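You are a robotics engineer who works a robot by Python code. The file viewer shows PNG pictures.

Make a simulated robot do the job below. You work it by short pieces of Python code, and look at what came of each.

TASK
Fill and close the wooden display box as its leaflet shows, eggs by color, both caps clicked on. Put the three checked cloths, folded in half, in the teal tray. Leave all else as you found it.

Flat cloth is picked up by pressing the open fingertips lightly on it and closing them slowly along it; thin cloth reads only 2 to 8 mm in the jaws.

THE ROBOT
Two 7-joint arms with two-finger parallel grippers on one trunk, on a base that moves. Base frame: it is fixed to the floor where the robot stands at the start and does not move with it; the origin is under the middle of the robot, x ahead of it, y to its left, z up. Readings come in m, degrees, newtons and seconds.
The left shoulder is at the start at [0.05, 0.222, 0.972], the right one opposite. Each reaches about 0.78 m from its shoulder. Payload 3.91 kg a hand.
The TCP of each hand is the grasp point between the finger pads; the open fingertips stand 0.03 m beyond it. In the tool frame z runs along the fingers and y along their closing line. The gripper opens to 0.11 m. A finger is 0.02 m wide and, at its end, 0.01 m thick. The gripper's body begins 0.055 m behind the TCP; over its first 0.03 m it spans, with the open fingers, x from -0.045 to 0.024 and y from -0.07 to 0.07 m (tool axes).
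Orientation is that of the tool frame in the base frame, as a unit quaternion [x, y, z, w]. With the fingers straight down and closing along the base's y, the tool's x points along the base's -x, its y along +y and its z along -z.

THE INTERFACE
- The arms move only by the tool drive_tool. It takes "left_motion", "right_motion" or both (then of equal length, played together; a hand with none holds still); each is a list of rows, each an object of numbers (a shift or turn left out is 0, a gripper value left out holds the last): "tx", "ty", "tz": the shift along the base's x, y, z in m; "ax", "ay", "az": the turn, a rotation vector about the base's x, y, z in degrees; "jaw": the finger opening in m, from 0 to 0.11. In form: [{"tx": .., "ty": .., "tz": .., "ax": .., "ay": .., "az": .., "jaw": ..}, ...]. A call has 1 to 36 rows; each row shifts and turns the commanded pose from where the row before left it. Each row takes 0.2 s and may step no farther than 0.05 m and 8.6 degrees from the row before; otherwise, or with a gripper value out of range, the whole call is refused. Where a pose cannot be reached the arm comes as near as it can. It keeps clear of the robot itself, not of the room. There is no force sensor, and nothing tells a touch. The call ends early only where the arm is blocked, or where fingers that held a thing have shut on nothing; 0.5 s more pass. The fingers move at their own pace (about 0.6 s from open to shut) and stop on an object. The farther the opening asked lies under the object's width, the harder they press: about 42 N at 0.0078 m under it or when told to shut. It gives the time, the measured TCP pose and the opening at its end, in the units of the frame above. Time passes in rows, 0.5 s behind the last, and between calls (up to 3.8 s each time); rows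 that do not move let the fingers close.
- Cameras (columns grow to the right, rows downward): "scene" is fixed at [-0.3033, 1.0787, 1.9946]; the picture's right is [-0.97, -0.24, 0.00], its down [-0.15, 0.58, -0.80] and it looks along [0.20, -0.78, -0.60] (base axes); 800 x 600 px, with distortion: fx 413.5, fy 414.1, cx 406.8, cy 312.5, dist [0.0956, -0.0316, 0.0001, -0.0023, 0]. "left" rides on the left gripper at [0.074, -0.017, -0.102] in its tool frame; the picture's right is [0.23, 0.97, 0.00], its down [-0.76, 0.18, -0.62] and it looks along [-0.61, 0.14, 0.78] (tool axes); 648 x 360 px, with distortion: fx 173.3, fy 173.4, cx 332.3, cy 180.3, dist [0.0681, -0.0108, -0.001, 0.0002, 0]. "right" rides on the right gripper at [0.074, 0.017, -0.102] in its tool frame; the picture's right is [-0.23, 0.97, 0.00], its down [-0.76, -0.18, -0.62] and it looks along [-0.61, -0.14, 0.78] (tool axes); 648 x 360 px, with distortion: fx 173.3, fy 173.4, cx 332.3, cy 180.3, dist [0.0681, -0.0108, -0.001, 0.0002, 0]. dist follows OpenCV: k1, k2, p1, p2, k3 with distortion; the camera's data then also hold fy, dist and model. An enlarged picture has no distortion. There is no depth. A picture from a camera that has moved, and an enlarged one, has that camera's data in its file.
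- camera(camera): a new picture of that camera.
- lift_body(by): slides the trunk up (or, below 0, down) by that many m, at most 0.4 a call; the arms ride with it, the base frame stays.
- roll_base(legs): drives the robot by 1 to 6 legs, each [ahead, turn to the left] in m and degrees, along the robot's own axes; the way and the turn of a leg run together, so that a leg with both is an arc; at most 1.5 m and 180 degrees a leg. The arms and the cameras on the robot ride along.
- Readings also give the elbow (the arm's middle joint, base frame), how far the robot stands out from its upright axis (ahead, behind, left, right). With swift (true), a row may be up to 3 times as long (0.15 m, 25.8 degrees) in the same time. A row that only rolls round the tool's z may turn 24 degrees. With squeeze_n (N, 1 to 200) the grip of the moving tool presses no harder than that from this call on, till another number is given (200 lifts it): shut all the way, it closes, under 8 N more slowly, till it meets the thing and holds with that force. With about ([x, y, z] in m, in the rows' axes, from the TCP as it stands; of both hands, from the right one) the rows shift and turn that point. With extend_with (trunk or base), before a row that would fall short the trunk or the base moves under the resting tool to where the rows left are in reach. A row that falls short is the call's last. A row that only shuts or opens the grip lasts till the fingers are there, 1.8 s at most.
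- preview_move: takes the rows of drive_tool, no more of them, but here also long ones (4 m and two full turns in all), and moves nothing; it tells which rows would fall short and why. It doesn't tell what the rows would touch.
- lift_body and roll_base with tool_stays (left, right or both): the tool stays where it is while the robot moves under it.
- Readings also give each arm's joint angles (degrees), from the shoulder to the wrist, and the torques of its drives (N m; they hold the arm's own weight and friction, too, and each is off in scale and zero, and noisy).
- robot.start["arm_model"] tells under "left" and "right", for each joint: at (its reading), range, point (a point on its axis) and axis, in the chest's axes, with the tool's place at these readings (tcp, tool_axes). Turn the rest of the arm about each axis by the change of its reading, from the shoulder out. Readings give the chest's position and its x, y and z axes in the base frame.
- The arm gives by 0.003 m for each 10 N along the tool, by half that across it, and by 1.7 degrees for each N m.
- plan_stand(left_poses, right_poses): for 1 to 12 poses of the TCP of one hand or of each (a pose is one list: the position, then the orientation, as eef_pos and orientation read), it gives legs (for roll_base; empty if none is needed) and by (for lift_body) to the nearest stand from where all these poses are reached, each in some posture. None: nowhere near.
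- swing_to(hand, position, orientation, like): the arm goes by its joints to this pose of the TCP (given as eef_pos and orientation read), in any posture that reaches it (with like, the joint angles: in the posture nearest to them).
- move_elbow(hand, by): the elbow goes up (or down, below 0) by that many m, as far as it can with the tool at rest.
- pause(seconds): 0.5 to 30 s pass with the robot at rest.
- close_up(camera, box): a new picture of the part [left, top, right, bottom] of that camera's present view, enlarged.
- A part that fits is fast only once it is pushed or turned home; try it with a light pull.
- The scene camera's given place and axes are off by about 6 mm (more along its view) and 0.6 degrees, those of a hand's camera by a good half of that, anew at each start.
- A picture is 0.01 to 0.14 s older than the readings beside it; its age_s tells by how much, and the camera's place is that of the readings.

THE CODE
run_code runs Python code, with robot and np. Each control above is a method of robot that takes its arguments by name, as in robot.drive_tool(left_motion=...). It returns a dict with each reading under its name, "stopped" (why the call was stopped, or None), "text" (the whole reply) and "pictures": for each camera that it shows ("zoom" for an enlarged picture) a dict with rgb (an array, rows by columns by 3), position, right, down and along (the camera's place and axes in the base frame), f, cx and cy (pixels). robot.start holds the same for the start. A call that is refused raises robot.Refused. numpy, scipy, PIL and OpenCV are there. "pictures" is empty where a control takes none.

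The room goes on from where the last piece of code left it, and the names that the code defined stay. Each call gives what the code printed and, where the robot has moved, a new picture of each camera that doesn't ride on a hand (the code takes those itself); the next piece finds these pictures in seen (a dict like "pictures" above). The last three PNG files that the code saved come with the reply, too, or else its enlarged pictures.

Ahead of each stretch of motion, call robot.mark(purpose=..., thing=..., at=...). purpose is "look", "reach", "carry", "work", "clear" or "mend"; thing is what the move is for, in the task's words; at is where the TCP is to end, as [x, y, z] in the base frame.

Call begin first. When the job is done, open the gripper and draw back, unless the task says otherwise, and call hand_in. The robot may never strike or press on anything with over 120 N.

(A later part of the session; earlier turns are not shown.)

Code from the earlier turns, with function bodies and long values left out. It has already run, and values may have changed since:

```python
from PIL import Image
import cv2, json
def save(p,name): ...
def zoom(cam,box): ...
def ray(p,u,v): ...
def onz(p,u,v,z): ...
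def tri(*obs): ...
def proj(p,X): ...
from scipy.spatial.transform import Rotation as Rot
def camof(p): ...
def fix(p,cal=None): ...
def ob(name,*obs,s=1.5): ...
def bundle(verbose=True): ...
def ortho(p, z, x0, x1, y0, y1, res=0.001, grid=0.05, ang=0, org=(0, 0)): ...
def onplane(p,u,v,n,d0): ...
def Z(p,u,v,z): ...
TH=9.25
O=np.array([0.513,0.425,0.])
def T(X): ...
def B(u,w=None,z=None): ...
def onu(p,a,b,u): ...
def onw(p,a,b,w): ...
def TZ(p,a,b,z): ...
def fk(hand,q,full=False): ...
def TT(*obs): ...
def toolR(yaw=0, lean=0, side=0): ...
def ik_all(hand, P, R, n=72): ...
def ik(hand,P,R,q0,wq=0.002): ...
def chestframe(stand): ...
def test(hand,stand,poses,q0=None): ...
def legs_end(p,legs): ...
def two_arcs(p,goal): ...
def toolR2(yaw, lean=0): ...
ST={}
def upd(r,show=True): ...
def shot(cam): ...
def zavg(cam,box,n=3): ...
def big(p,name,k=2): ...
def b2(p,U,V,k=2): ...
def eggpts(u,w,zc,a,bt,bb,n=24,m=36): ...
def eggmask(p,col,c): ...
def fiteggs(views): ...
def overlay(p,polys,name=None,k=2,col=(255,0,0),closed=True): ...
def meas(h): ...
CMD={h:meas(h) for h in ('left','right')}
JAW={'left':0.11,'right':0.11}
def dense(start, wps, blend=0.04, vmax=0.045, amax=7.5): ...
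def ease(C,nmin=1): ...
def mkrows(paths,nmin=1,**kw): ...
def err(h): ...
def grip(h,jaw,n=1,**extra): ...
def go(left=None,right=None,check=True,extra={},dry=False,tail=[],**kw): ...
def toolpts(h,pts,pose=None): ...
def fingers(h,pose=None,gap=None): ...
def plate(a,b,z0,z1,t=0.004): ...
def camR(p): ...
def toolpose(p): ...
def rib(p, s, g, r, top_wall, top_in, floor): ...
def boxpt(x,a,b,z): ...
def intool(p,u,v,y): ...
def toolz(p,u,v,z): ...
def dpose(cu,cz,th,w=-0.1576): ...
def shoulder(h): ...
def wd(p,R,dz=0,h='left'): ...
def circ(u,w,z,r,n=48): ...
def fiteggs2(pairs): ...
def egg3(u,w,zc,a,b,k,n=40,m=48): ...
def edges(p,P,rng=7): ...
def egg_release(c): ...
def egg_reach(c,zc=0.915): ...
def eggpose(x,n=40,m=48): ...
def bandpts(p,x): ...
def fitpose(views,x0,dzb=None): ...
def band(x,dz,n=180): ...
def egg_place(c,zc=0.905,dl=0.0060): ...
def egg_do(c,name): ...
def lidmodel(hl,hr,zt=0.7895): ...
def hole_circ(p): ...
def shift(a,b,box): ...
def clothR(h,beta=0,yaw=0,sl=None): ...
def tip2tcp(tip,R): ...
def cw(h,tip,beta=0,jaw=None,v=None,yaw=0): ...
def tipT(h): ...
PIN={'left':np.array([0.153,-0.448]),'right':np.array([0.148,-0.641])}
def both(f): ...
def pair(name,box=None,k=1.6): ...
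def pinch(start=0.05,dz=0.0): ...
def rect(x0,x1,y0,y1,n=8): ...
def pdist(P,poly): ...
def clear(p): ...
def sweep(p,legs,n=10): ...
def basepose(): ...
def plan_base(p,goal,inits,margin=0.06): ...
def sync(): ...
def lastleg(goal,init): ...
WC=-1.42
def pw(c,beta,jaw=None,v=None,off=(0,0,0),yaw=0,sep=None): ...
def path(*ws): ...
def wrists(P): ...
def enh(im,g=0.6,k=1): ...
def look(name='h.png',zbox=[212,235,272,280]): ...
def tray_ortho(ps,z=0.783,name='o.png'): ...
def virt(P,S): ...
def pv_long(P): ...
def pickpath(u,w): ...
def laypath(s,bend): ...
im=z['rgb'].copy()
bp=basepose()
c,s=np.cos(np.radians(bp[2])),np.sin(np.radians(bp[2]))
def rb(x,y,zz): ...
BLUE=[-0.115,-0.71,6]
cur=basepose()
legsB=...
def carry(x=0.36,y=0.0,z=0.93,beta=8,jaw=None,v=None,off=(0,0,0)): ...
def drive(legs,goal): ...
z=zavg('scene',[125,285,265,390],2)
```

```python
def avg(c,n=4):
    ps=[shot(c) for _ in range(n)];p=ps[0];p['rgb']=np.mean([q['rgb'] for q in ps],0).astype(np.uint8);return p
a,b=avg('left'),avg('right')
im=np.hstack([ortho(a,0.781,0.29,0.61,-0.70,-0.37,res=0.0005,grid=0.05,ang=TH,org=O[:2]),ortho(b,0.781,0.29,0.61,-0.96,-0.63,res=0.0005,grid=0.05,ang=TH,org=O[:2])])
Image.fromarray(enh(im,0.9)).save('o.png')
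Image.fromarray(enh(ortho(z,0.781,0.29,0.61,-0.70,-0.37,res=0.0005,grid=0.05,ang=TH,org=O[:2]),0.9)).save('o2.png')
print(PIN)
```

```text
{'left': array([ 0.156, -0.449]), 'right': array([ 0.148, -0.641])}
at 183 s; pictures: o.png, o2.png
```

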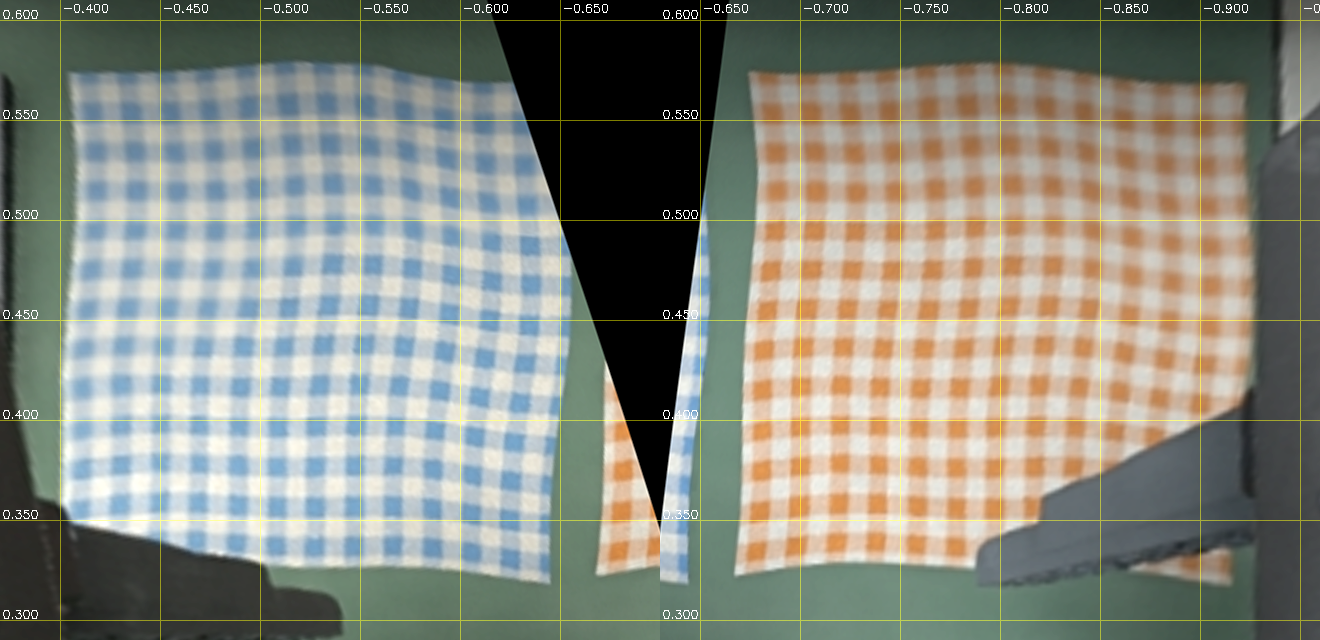

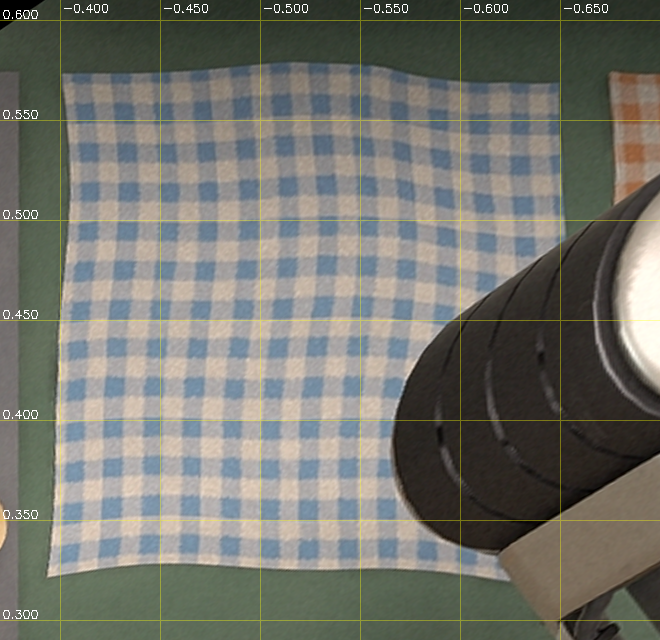

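```python
cB=(0.4473,-0.528);oB=(0.0055,0,0)
P=path(pw((0.35,-0.57,0.85),9,0.05),pw((cB[0]-0.003,cB[1],0.808),1,off=oB,v=0.035),pw((*cB,0.79),0,off=oB,v=0.014),pw((*cB,0.7815),0,off=oB,v=0.005))
wrists(P)
robot.mark(purpose='reach',thing='blue checked cloth',at=[float(x) for x in B(cB[0],cB[1],0.811)])
r=go(**P,blend=0.03)
print(T(ST['left_elbow']),T(ST['right_elbow']),tipT('left'),tipT('right'))
a,b=pair('h.png')
z=zavg('scene',[125,255,265,360],2);Image.fromarray(z['rgb']).save('z.png')
```

```text
left [([0.316, -0.428, 1.063], 0.411), ([0.443, -0.386, 1.023], 0.546), ([0.45, -0.386, 1.005], 0.556), ([0.45, -0.386, 0.997], 0.557)]
right [([0.316, -0.712, 1.063], 0.423), ([0.438, -0.67, 1.023], 0.553), ([0.445, -0.67, 1.005], 0.562), ([0.445, -0.67, 0.997], 0.563)]
left 12 rows; T [ 0.4504 -0.4254  0.8127] err [0.3 0.3 1.9] [-0.07 -0.19 -0.26] gap 0.0485 q [ 80.  26. -91.  44. -81.  78. -80.] tq [12.82, -0.93, 3.59, -0.03, 0.07, 0.05, 0.05]
right 12 rows; T [ 0.445  -0.6296  0.8127] err [0.4 0.6 1.9] [-0.04 -0.09  0.2 ] gap 0.05 q [  84.   -3. -105.   40.  -74.   68.  -45.] tq [13.11, 0.36, 3.15, -0.58, 0.02, -0.03, -0.05]
[ 0.1703 -0.3418  1.049 ] [ 0.2424 -0.8632  1.064 ] [ 0.4504 -0.4317  0.7834] [ 0.445  -0.6234  0.7834]
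at 186 s; pictures: scene, h.png, z.png
```

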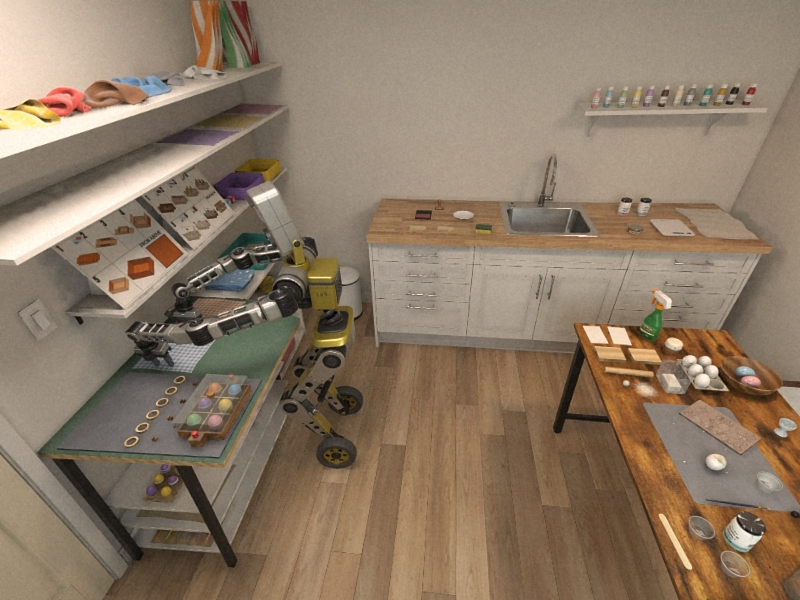

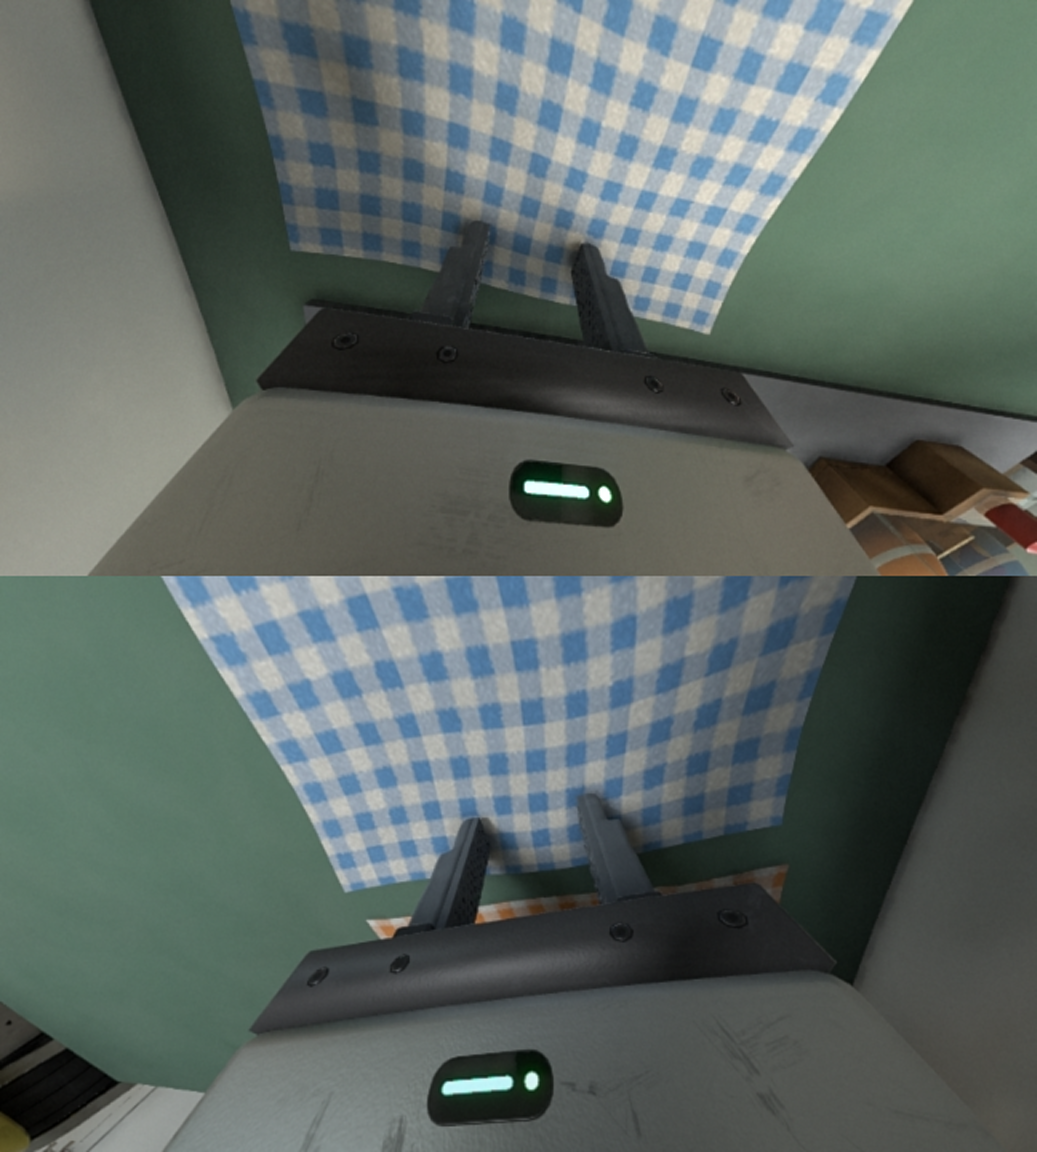

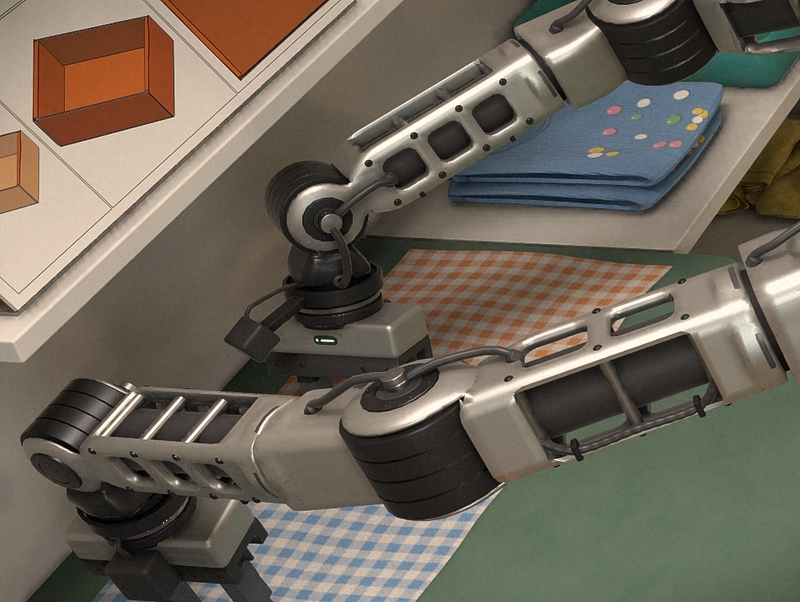

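```python
def pinch2(start=0.05,step=0.004):
    js=list(np.arange(start-step,0.0119,-step))+[0.0]
    rows=[{'jaw':round(float(j),4),'tz':-0.00002} for j in js[:-1]]+[{'jaw':0.0},{}]
    t0=ST['clock']
    r=robot.drive_tool(left_motion=rows,right_motion=rows);upd(r,False)
    for h in CMD:
        JAW[h]=0.0;CMD[h]=(CMD[h][0]+[0,0,-0.00002*(len(js)-1)],CMD[h][1]);print(h,'gap',r[h+'_finger_gap'],tipT(h),err(h)[0],r['stopped'])
    print('took',ST['clock']-t0)
robot.mark(purpose='work',thing='blue checked cloth, pinched along its midline to fold it',at=[float(x) for x in B(cB[0],cB[1],0.811)])
pinch2()
a,b=pair('h.png')
```

```text
left gap 0.003 [ 0.4507 -0.4326  0.7839] [ 0.5 -0.6  2.5] None
right gap 0.0022 [ 0.4448 -0.6233  0.7834] [0.2 0.8 2. ] None
took 4.800000000000011
at 191 s; pictures: scene, h.png
```

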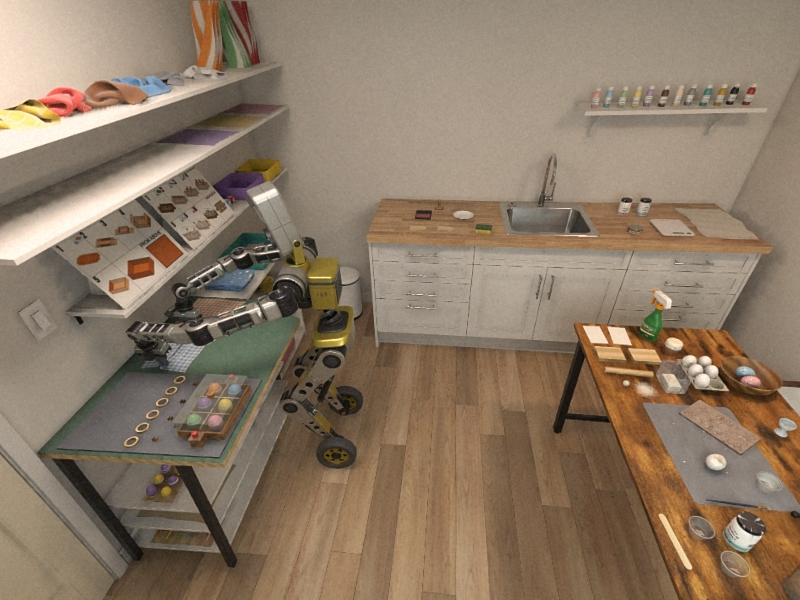

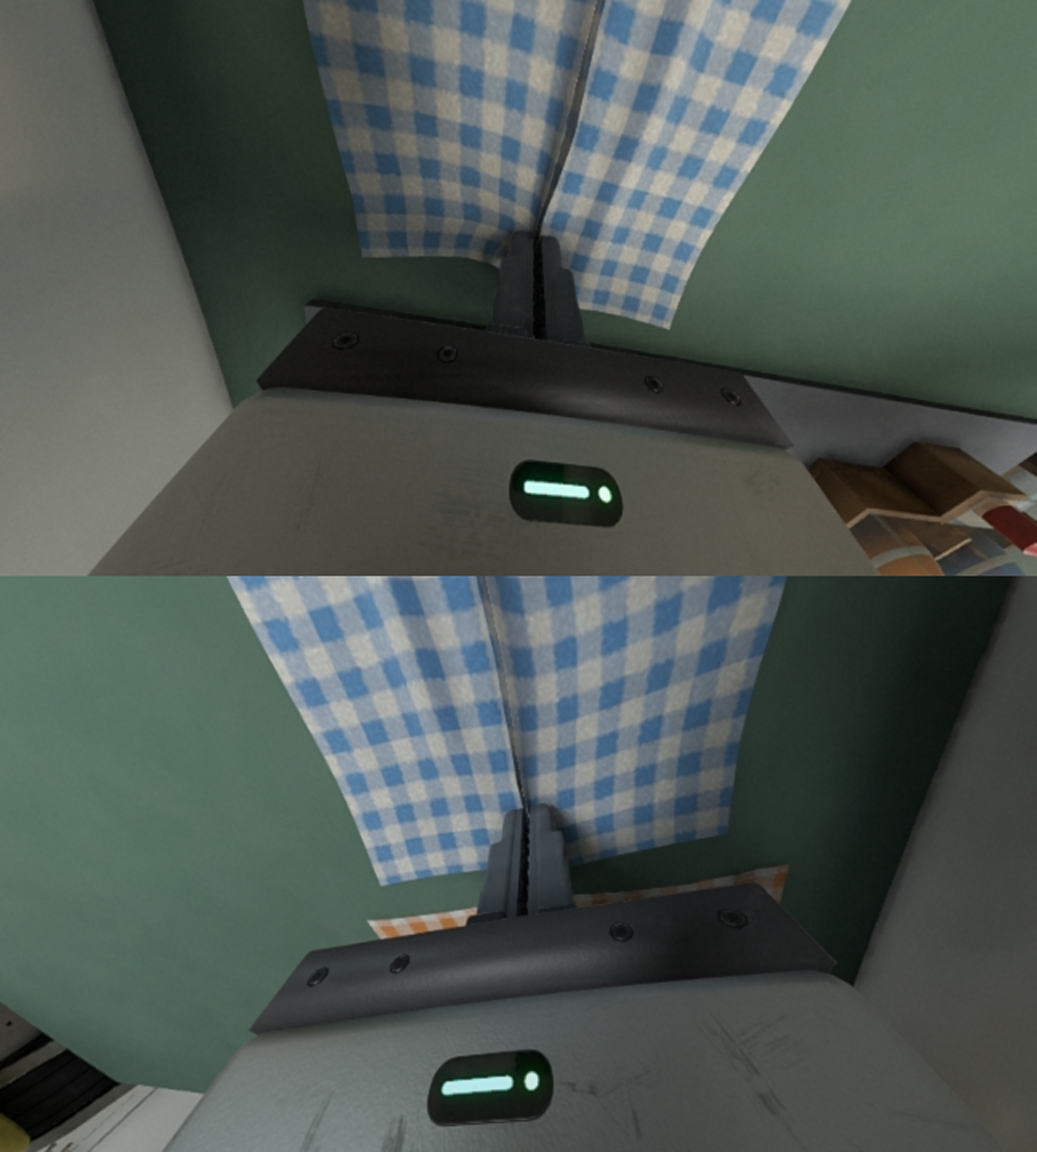

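```python
for nm,p,pts in (('L far,near',a,[(362,256),(669,328)]),('R near,far',b,[(381,885-576),(728,834-576)])):
    print(nm,[TZ(p,x/1.6,y/1.6,0.781) for x,y in pts])
im=np.hstack([ortho(p,0.781,0.31,0.59,-0.68,-0.38,res=0.0005,grid=0.05,ang=TH,org=O[:2]) for p in (a,b)])
Image.fromarray(enh(im,0.9)).save('o.png')
UP=[pw((cB[0]-0.003,cB[1],0.80),3,off=oB,v=0.008),pw((cB[0]-0.015,cB[1],0.83),12,off=oB,v=0.016),pw((0.385,cB[1]-0.005,0.895),24,off=oB,v=0.025),pw((0.32,-0.58,0.945),20,v=0.035),carry(0.37,0,0.95,8,v=0.04)]
wrists(path(*UP));go(**path(*UP),dry=True)
```

```text
L far,near [array([ 0.5398, -0.4085,  0.781 ]), array([ 0.3521, -0.3977,  0.781 ])]
R near,far [array([ 0.3459, -0.643 ,  0.781 ]), array([ 0.5447, -0.6504,  0.781 ])]
left [([0.436, -0.386, 1.015], 0.541), ([0.39, -0.386, 1.04], 0.493), ([0.3, -0.391, 1.092], 0.4), ([0.246, -0.438, 1.147], 0.343), ([0.206, -0.534, 1.163], 0.308)]
right [([0.43, -0.67, 1.015], 0.548), ([0.385, -0.67, 1.04], 0.505), ([0.295, -0.675, 1.092], 0.424), ([0.246, -0.722, 1.147], 0.361), ([0.233, -0.816, 1.163], 0.308)]
PREVIEW 15 every row is in reach
at 191 s; pictures: scene, o.png
```

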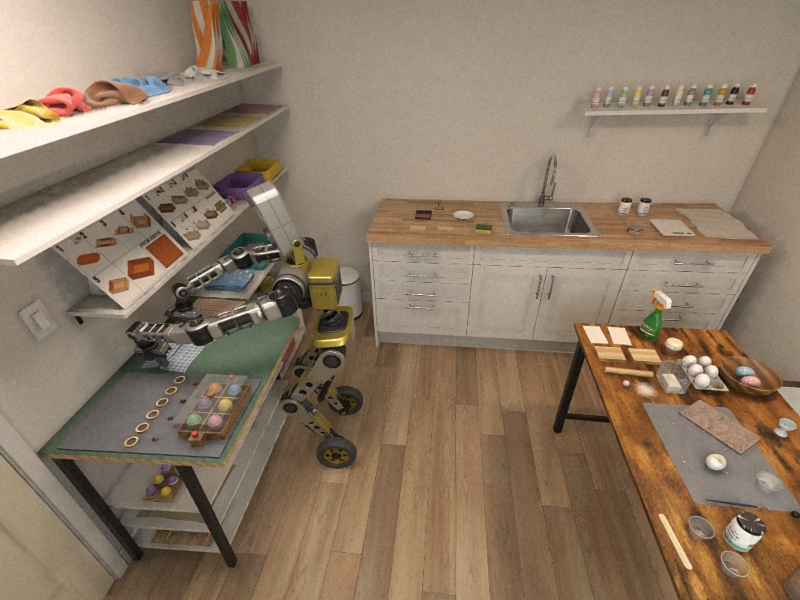

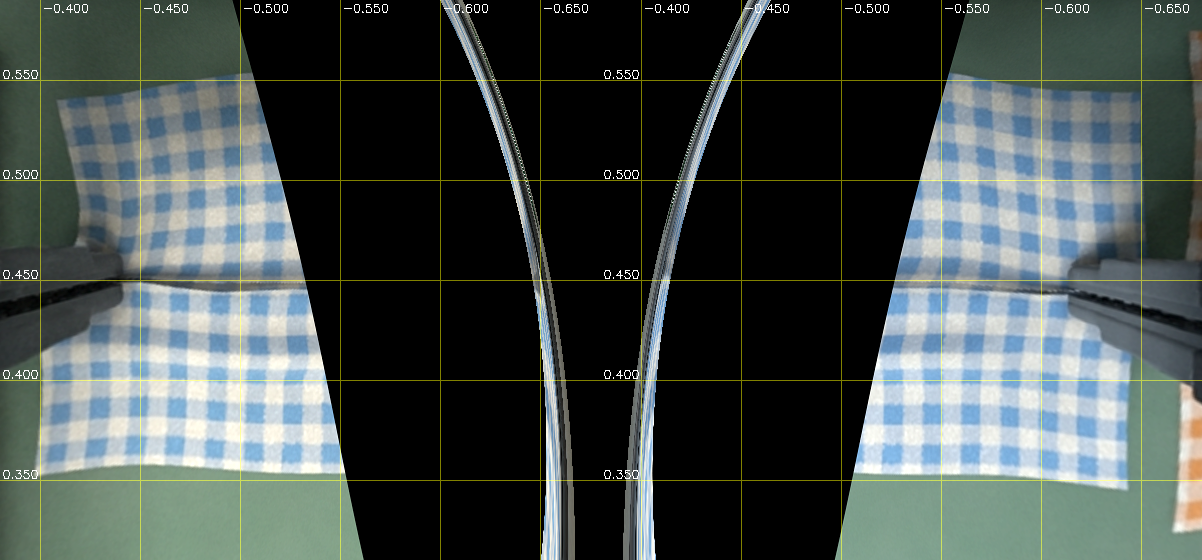

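```python
robot.mark(purpose='carry',thing='blue checked cloth to the teal tray',at=[float(x) for x in B(0.45,WC,0.825)])
r=go(**path(*UP),blend=0.03)
print(T(ST['left_elbow']),T(ST['right_elbow']),tipT('left'),tipT('right'),ST['stands out'])
a,b=pair('h.png')
z=zavg('scene',[165,275,285,365],2);Image.fromarray(z['rgb']).save('z.png')
TRAY=[-0.085,-1.12,-15]
legsT=plan_base(basepose(),TRAY,[[[-0.33,-41],[0.27,-52],[0.38,72]],[[-0.28,-61],[0.3,-31],[0.42,78]]],margin=0.06)
```

```text
left 15 rows; T [ 0.2358 -0.5712  0.9799] err [ 0.1 -0.3  0.8] [-0.26 -0.25 -0.15] gap 0.003 q [101.  46. -88. 125. -84.  80. -11.] tq [8.99, -0.63, 6.04, -2.0, -0.15, -0.02, 0.04]
right 15 rows; T [ 0.2553 -0.7746  0.9795] err [ 0.5 -0.1  0.4] [-0.06  0.03  0.12] gap 0.0022 q [ 120.   43. -110.  124.  -76.   66.  -14.] tq [9.57, -0.56, 4.8, -2.18, -0.11, 0.05, 0.05]
[ 0.1091 -0.263   1.1389] [ 0.1693 -1.0944  1.207 ] [ 0.2406 -0.5772  0.9509] [ 0.2588 -0.768   0.9504] [0.41, 0.29, 0.48, 0.48]
True 1.299 [[-0.3258, -40.6], [0.2677, -51.91], [0.3696, 72.15]] [0.06  0.025 0.207 0.103 0.017]
False 1.395 [[-0.3031, -44.68], [0.2617, -51.79], [0.4663, 82.47]] [ 0.046  0.017  0.164  0.064 -0.043]
at 195 s; pictures: scene, h.png, z.png
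```

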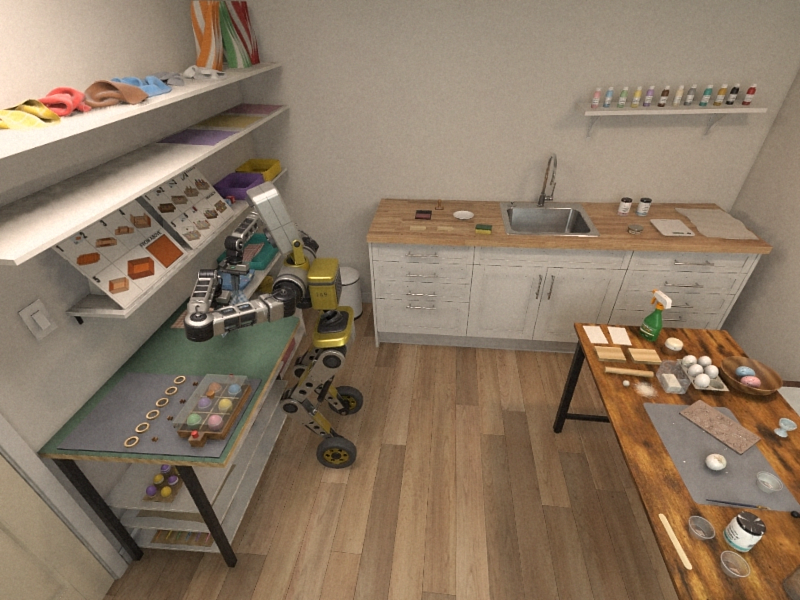

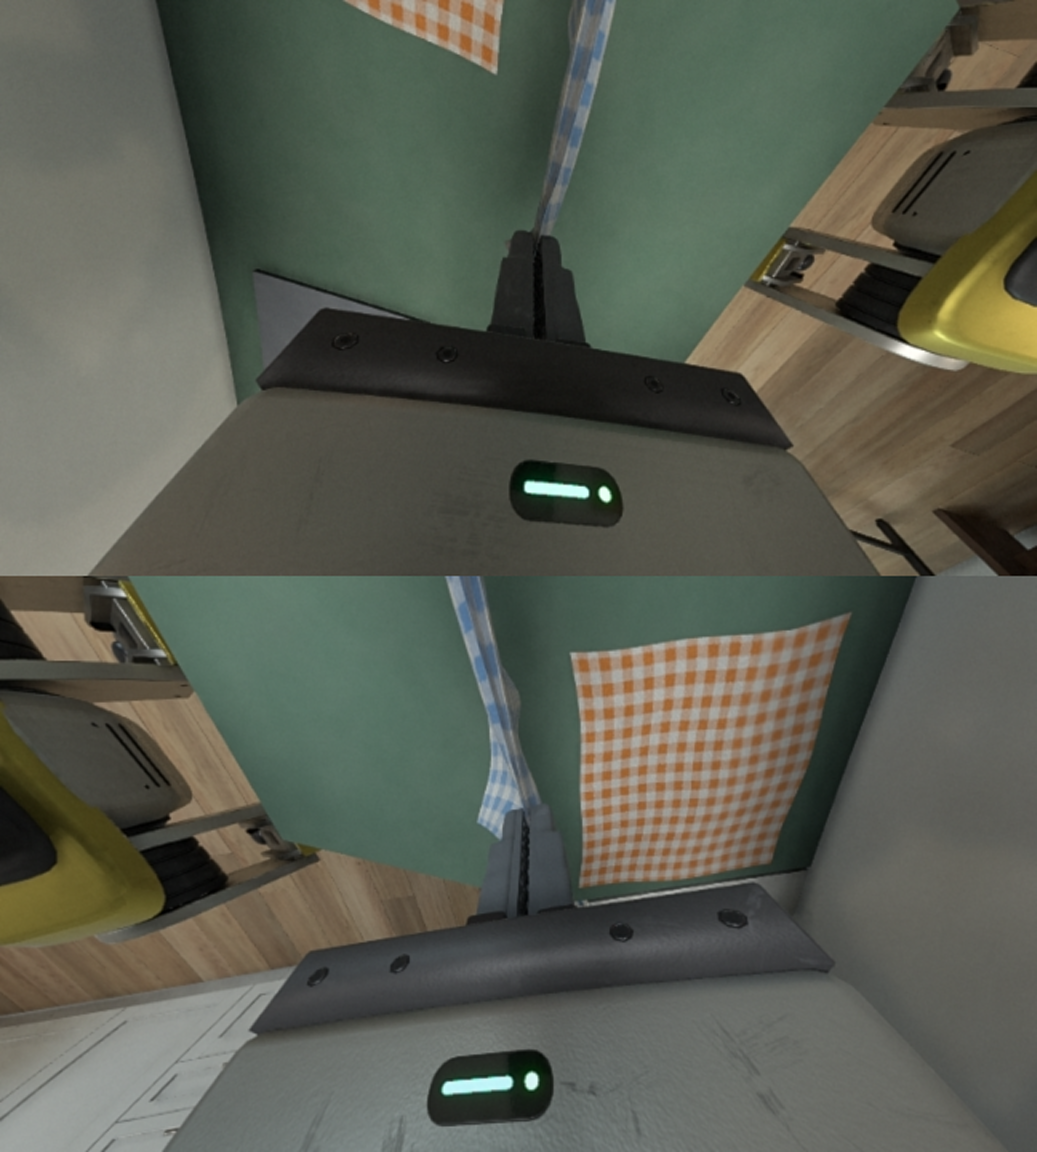

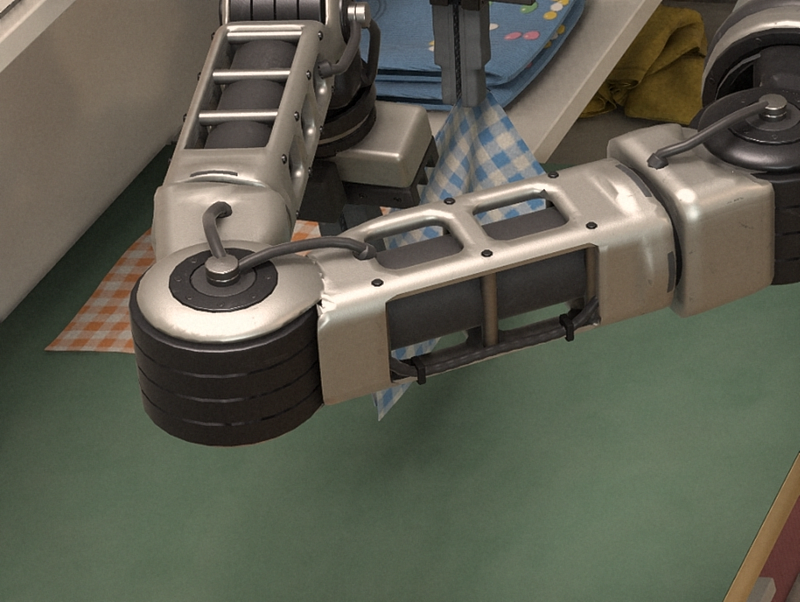

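```python
r=drive(legsT,TRAY)
a,b=pair('h.png')
z=zavg('scene',[205,225,305,300],2);Image.fromarray(z['rgb']).save('z.png')
```

```text
stopped None
from [ -0.3025  -0.853  -88.1221] leg [[0.3693, 73.65]] end [ -0.0872  -1.1217 -14.4721] clear [0.065 0.029 0.211 0.101 0.019]
stopped: None
left T [ 0.2902 -1.1124  0.9785] gap 0.0019 q [100.  46. -88. 125. -84.  80. -12.] elbow [ 0.28 -0.78  1.14]
right T [ 0.2397 -1.3095  0.9788] gap 0.0022 q [ 120.   43. -109.  124.  -76.   66.  -13.] elbow [ 0.05 -1.58  1.21]
chest [-0.0892 -1.1196  1.0968] xyh [0.6056, -0.6924, -5.3]
[ -0.0892  -1.1196 -14.5285] [ 0.2924 -1.1196  0.9495] [ 0.2453 -1.3045  0.9497]
at 204 s; pictures: scene, h.png, z.png
```

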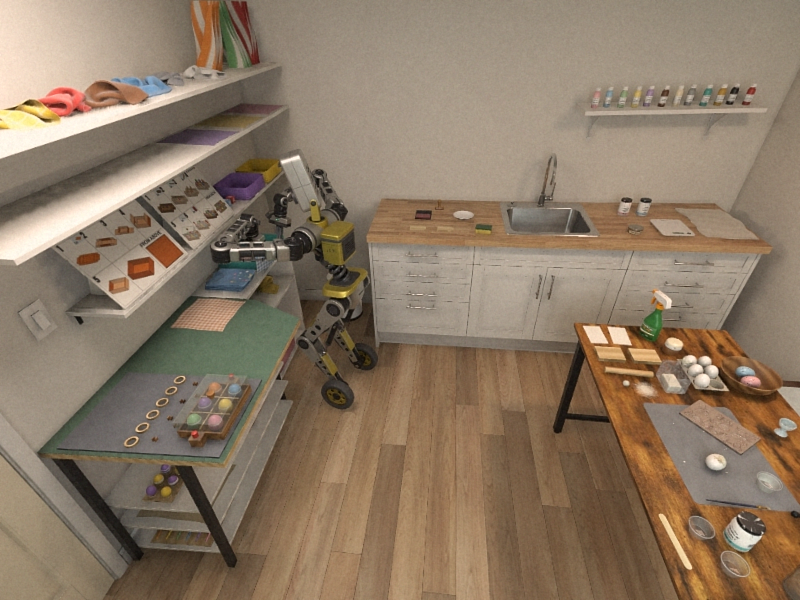

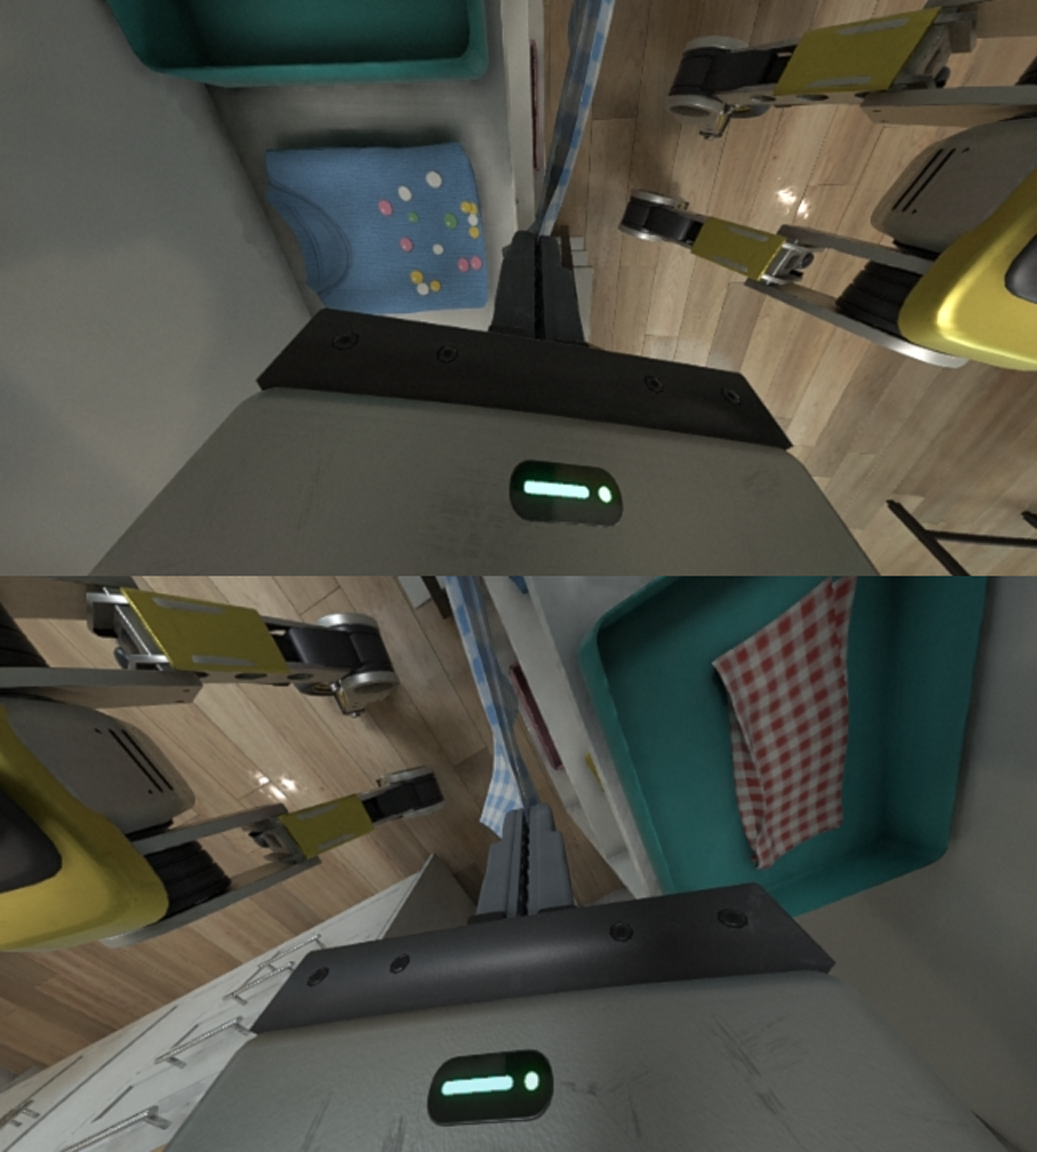

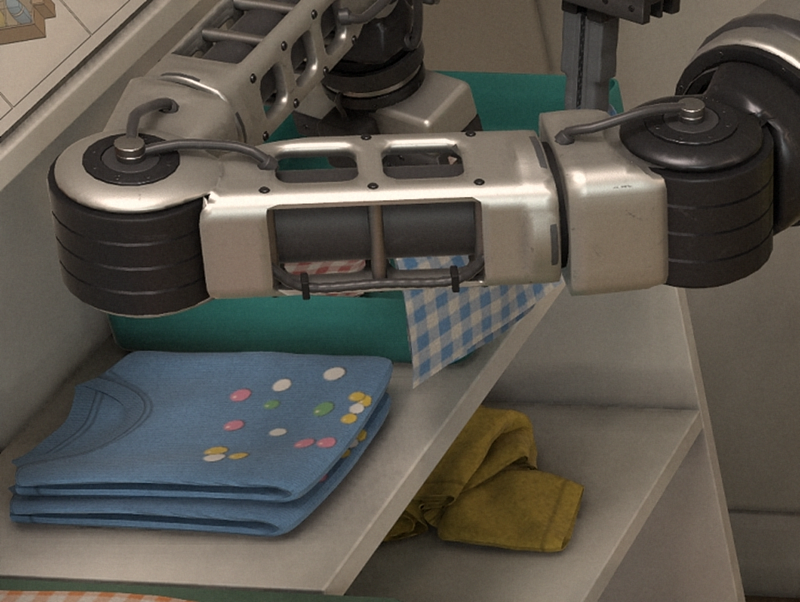

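```python
IN=[pw((0.33,-1.39,0.952),36,v=0.04),pw((0.43,WC,0.945),50,v=0.035),pw((0.548,WC,0.905),54,v=0.03)]
wrists(path(*IN))
robot.mark(purpose='carry',thing='blue checked cloth into the teal tray',at=[float(x) for x in B(0.41,WC,0.823)])
r=go(**path(*IN))
print(T(ST['left_elbow']),T(ST['right_elbow']),tipT('left'),tipT('right'))
a,b,z=look()
```

```text
left [([0.204, -1.248, 1.126], 0.382), ([0.265, -1.278, 1.083], 0.44), ([0.374, -1.278, 1.031], 0.513)]
right [([0.204, -1.532, 1.126], 0.353), ([0.265, -1.562, 1.083], 0.421), ([0.374, -1.562, 1.031], 0.521)]
left 14 rows; T [ 0.5247 -1.3181  0.9227] err [ 0.4 -0.3  0.5] [-0.03  0.1   0.05] gap 0.0019 q [  94.   -0. -110.   66. -136.   59.    8.] tq [13.87, 0.73, 5.08, -1.86, -0.73, 0.32, 0.08]
right 14 rows; T [ 0.5243 -1.5214  0.9217] err [ 0.   0.9 -0.5] [ 0.05  0.26 -0.04] gap 0.0022 q [  88.   40. -101.   63.  -72.   25.  -98.] tq [15.4, 2.26, 4.95, -0.72, -0.14, -0.83, 0.04]
[ 0.2984 -1.0111  1.11  ] [ 0.0913 -1.5792  1.086 ] [ 0.5484 -1.3243  0.9054] [ 0.5479 -1.5151  0.9044]
at 208 s; pictures: scene, h.png, z.png
```

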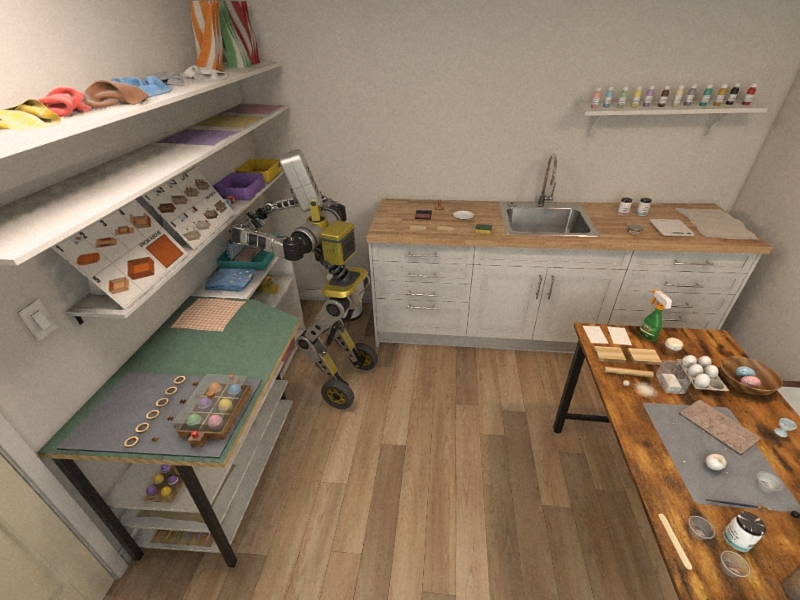

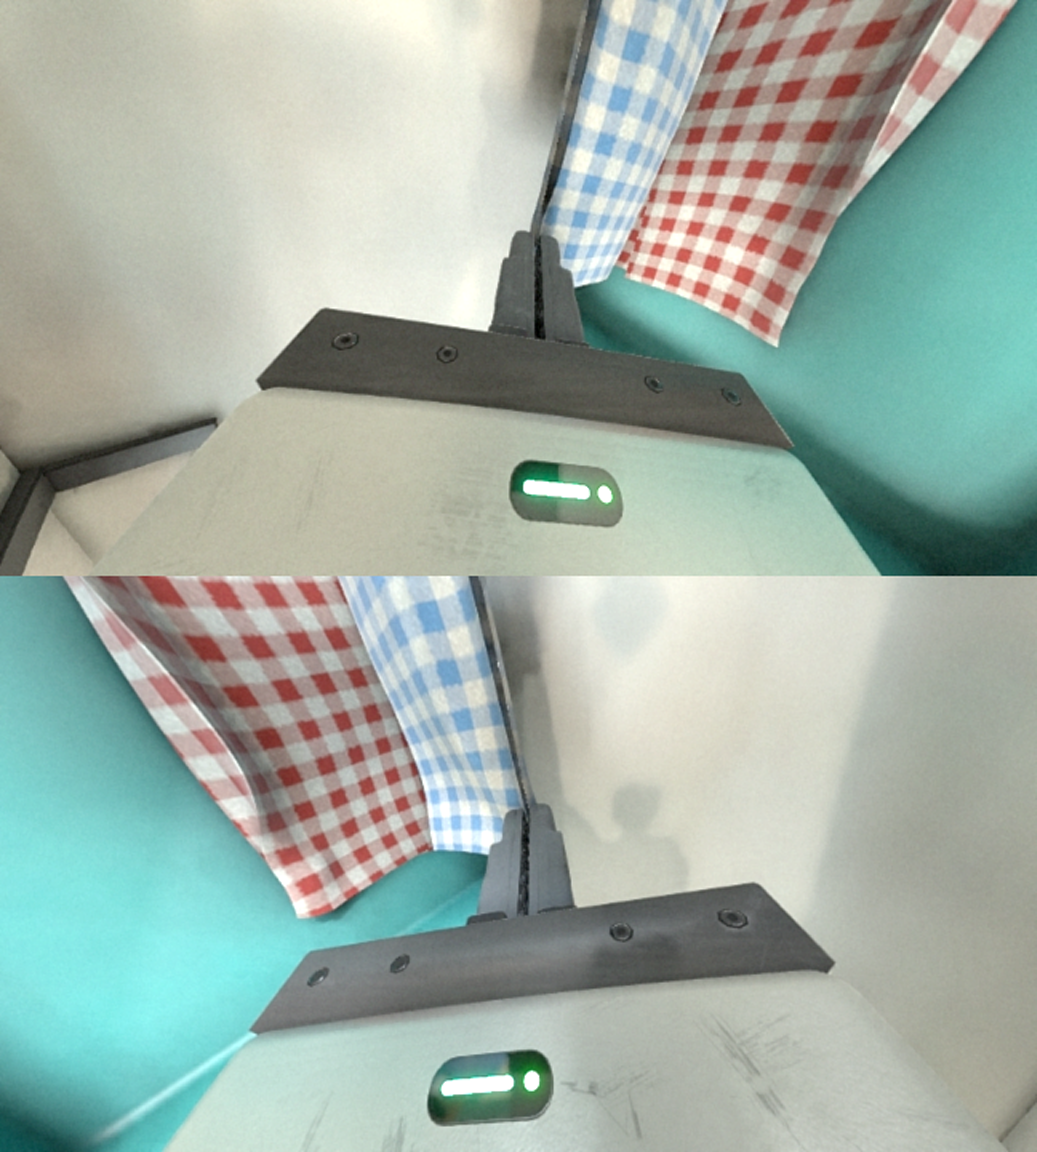

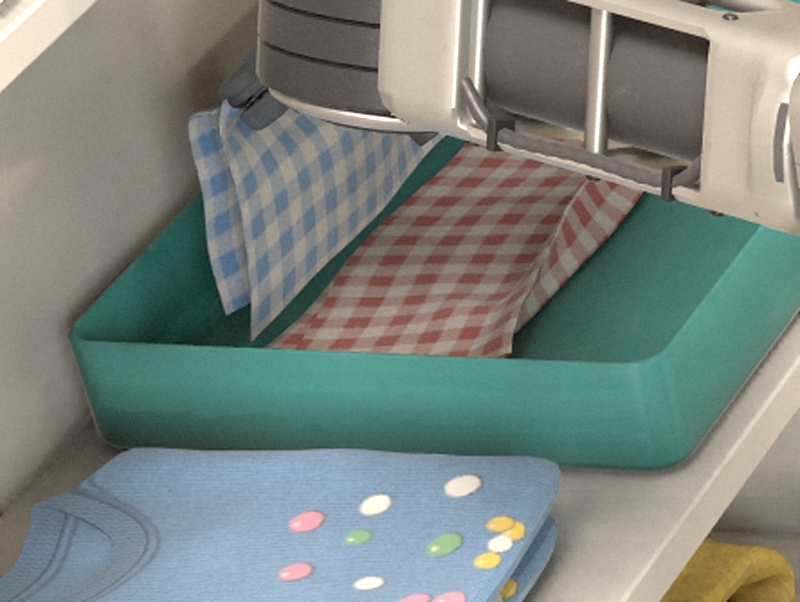

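```python
print(TT((a,608/1.6,277/1.6),(z,251,341)))
for zz in (0.79,0.80,0.81): print(zz,TZ(b,432/1.6,(850-576)/1.6,zz),TZ(z,225,316,zz+0.015))
LAY=[pw((0.527,WC,0.889),50,v=0.016),pw((0.478,WC,0.853),40,v=0.016),pw((0.426,WC,0.797),23,v=0.016)]
wrists(path(*LAY));go(**path(*LAY),blend=0.02,dry=True)
```

```text
(array([ 0.5589, -1.291 ,  0.8014]), array([0.2, 0.2]))
0.79 [ 0.5468 -1.5405  0.79  ] [ 0.5765 -1.3059  0.805 ]
0.8 [ 0.542  -1.5372  0.8   ] [ 0.5658 -1.2884  0.815 ]
0.81 [ 0.5373 -1.5339  0.81  ] [ 0.5552 -1.2709  0.825 ]
left [([0.362, -1.278, 1.027], 0.505), ([0.34, -1.278, 1.018], 0.492), ([0.342, -1.278, 0.995], 0.497)]
right [([0.362, -1.562, 1.027], 0.511), ([0.34, -1.562, 1.018], 0.492), ([0.342, -1.562, 0.995], 0.498)]
PREVIEW 11 every row is in reach
at 208 s; pictures: scene
```

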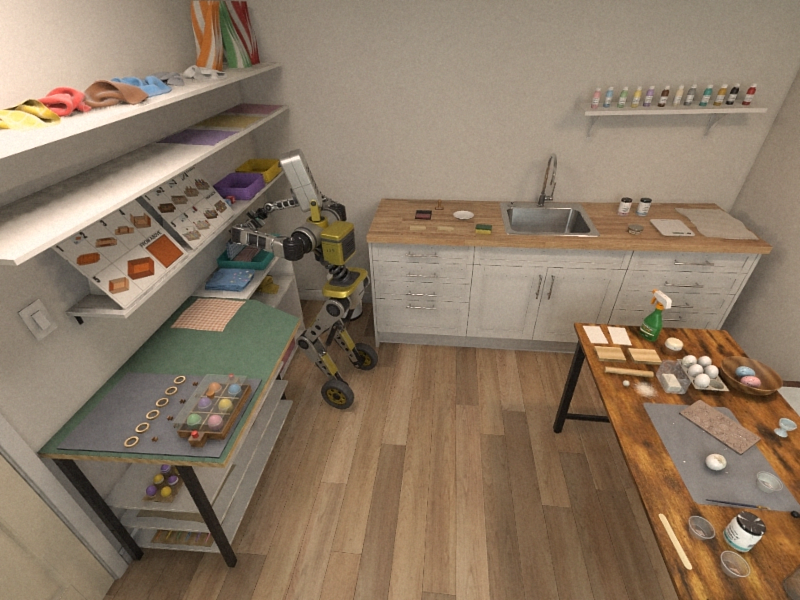

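```python
LAY=[pw((0.526,WC,0.888),50,v=0.016),pw((0.474,WC,0.853),39,v=0.016),pw((0.421,WC,0.797),22,v=0.016)]
robot.mark(purpose='carry',thing='blue checked cloth, laid folded in the teal tray',at=[float(x) for x in B(0.41,WC,0.824)])
r=go(**path(*LAY),blend=0.02)
print(tipT('left'),tipT('right'))
a,b,z=look()
```

```text
left 11 rows; T [ 0.4101 -1.3183  0.824 ] err [ 0.1 -0.5 -0.2] [-0.2  -0.31 -0.02] gap 0.0019 q [  85.    2. -104.   72. -114.   63.    2.] tq [12.4, -0.05, 5.48, -0.26, -0.36, 0.14, 0.09]
right 11 rows; T [ 0.4105 -1.5218  0.8238] err [ 0.5  0.5 -0.4] [-0.22 -0.02  0.17] gap 0.0022 q [  90.   45. -112.   72.  -72.   46.  -87.] tq [13.57, 1.62, 5.25, -0.97, -0.17, -0.38, 0.03]
[ 0.4213 -1.3246  0.7969] [ 0.4215 -1.5156  0.7966]
at 211 s; pictures: scene, h.png, z.png
```

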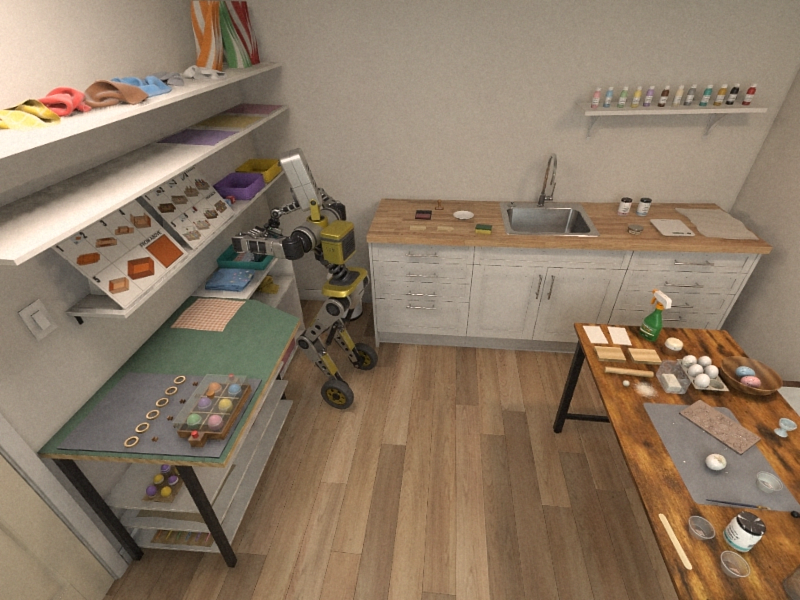

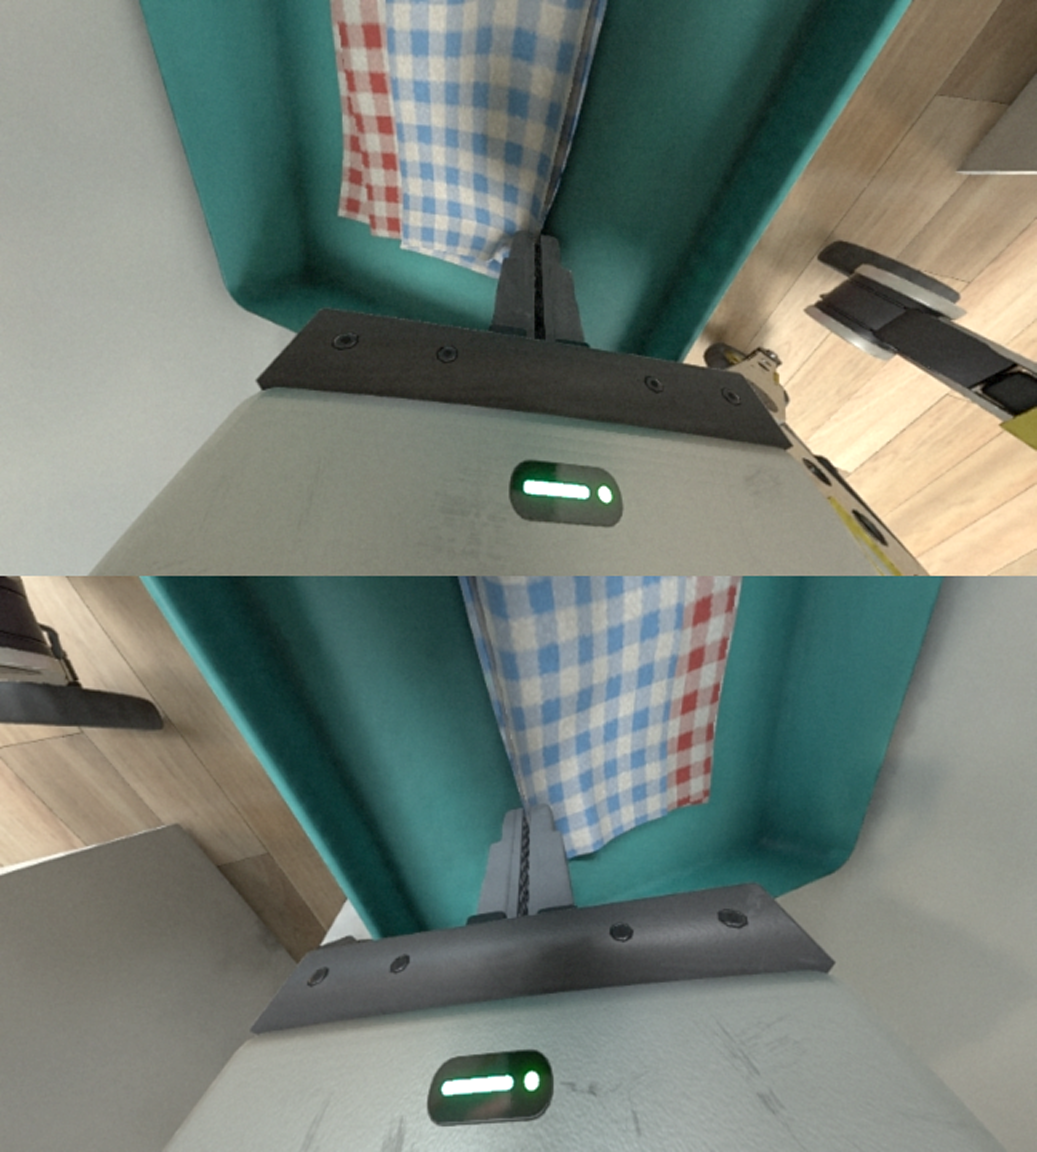

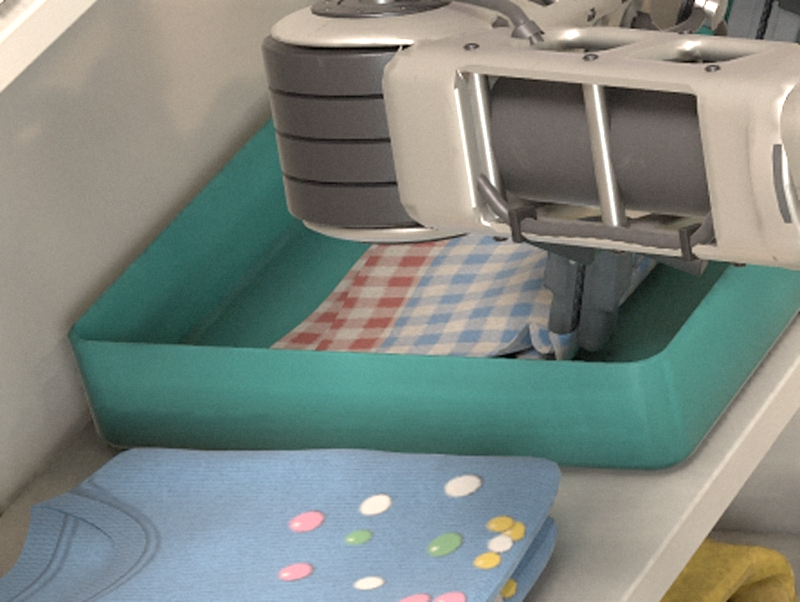

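```python
OUT=[pw((0.414,WC,0.803),21,0.026,v=0.006),pw((0.394,WC,0.826),18,0.032,v=0.018),pw((0.385,WC,0.90),20,0.05,v=0.035)]
robot.mark(purpose='clear',thing='blue checked cloth in the teal tray',at=[float(x) for x in B(0.375,WC,0.927)])
r=go(**path(*OUT),blend=0.015)
a,b,z=look()
tray_ortho([a,b],0.79)
```

```text
left 7 rows; T [ 0.3755 -1.3173  0.9274] err [ 0.6  0.5 -0.2] [-0.11  0.02 -0.11] gap 0.05 q [  95.    4.  -96.   82. -105.   74.    4.] tq [12.77, -0.1, 6.38, -0.92, -0.4, 0.0, 0.08]
right 7 rows; T [ 0.3757 -1.5218  0.9274] err [ 0.7  0.5 -0.2] [-0.15 -0.09 -0.06] gap 0.05 q [ 106.   53. -113.   84.  -72.   59.  -80.] tq [12.66, -1.04, 6.48, -1.1, 0.2, -0.25, -0.08]
at 213 s; pictures: scene, h.png, z.png, o.png
```

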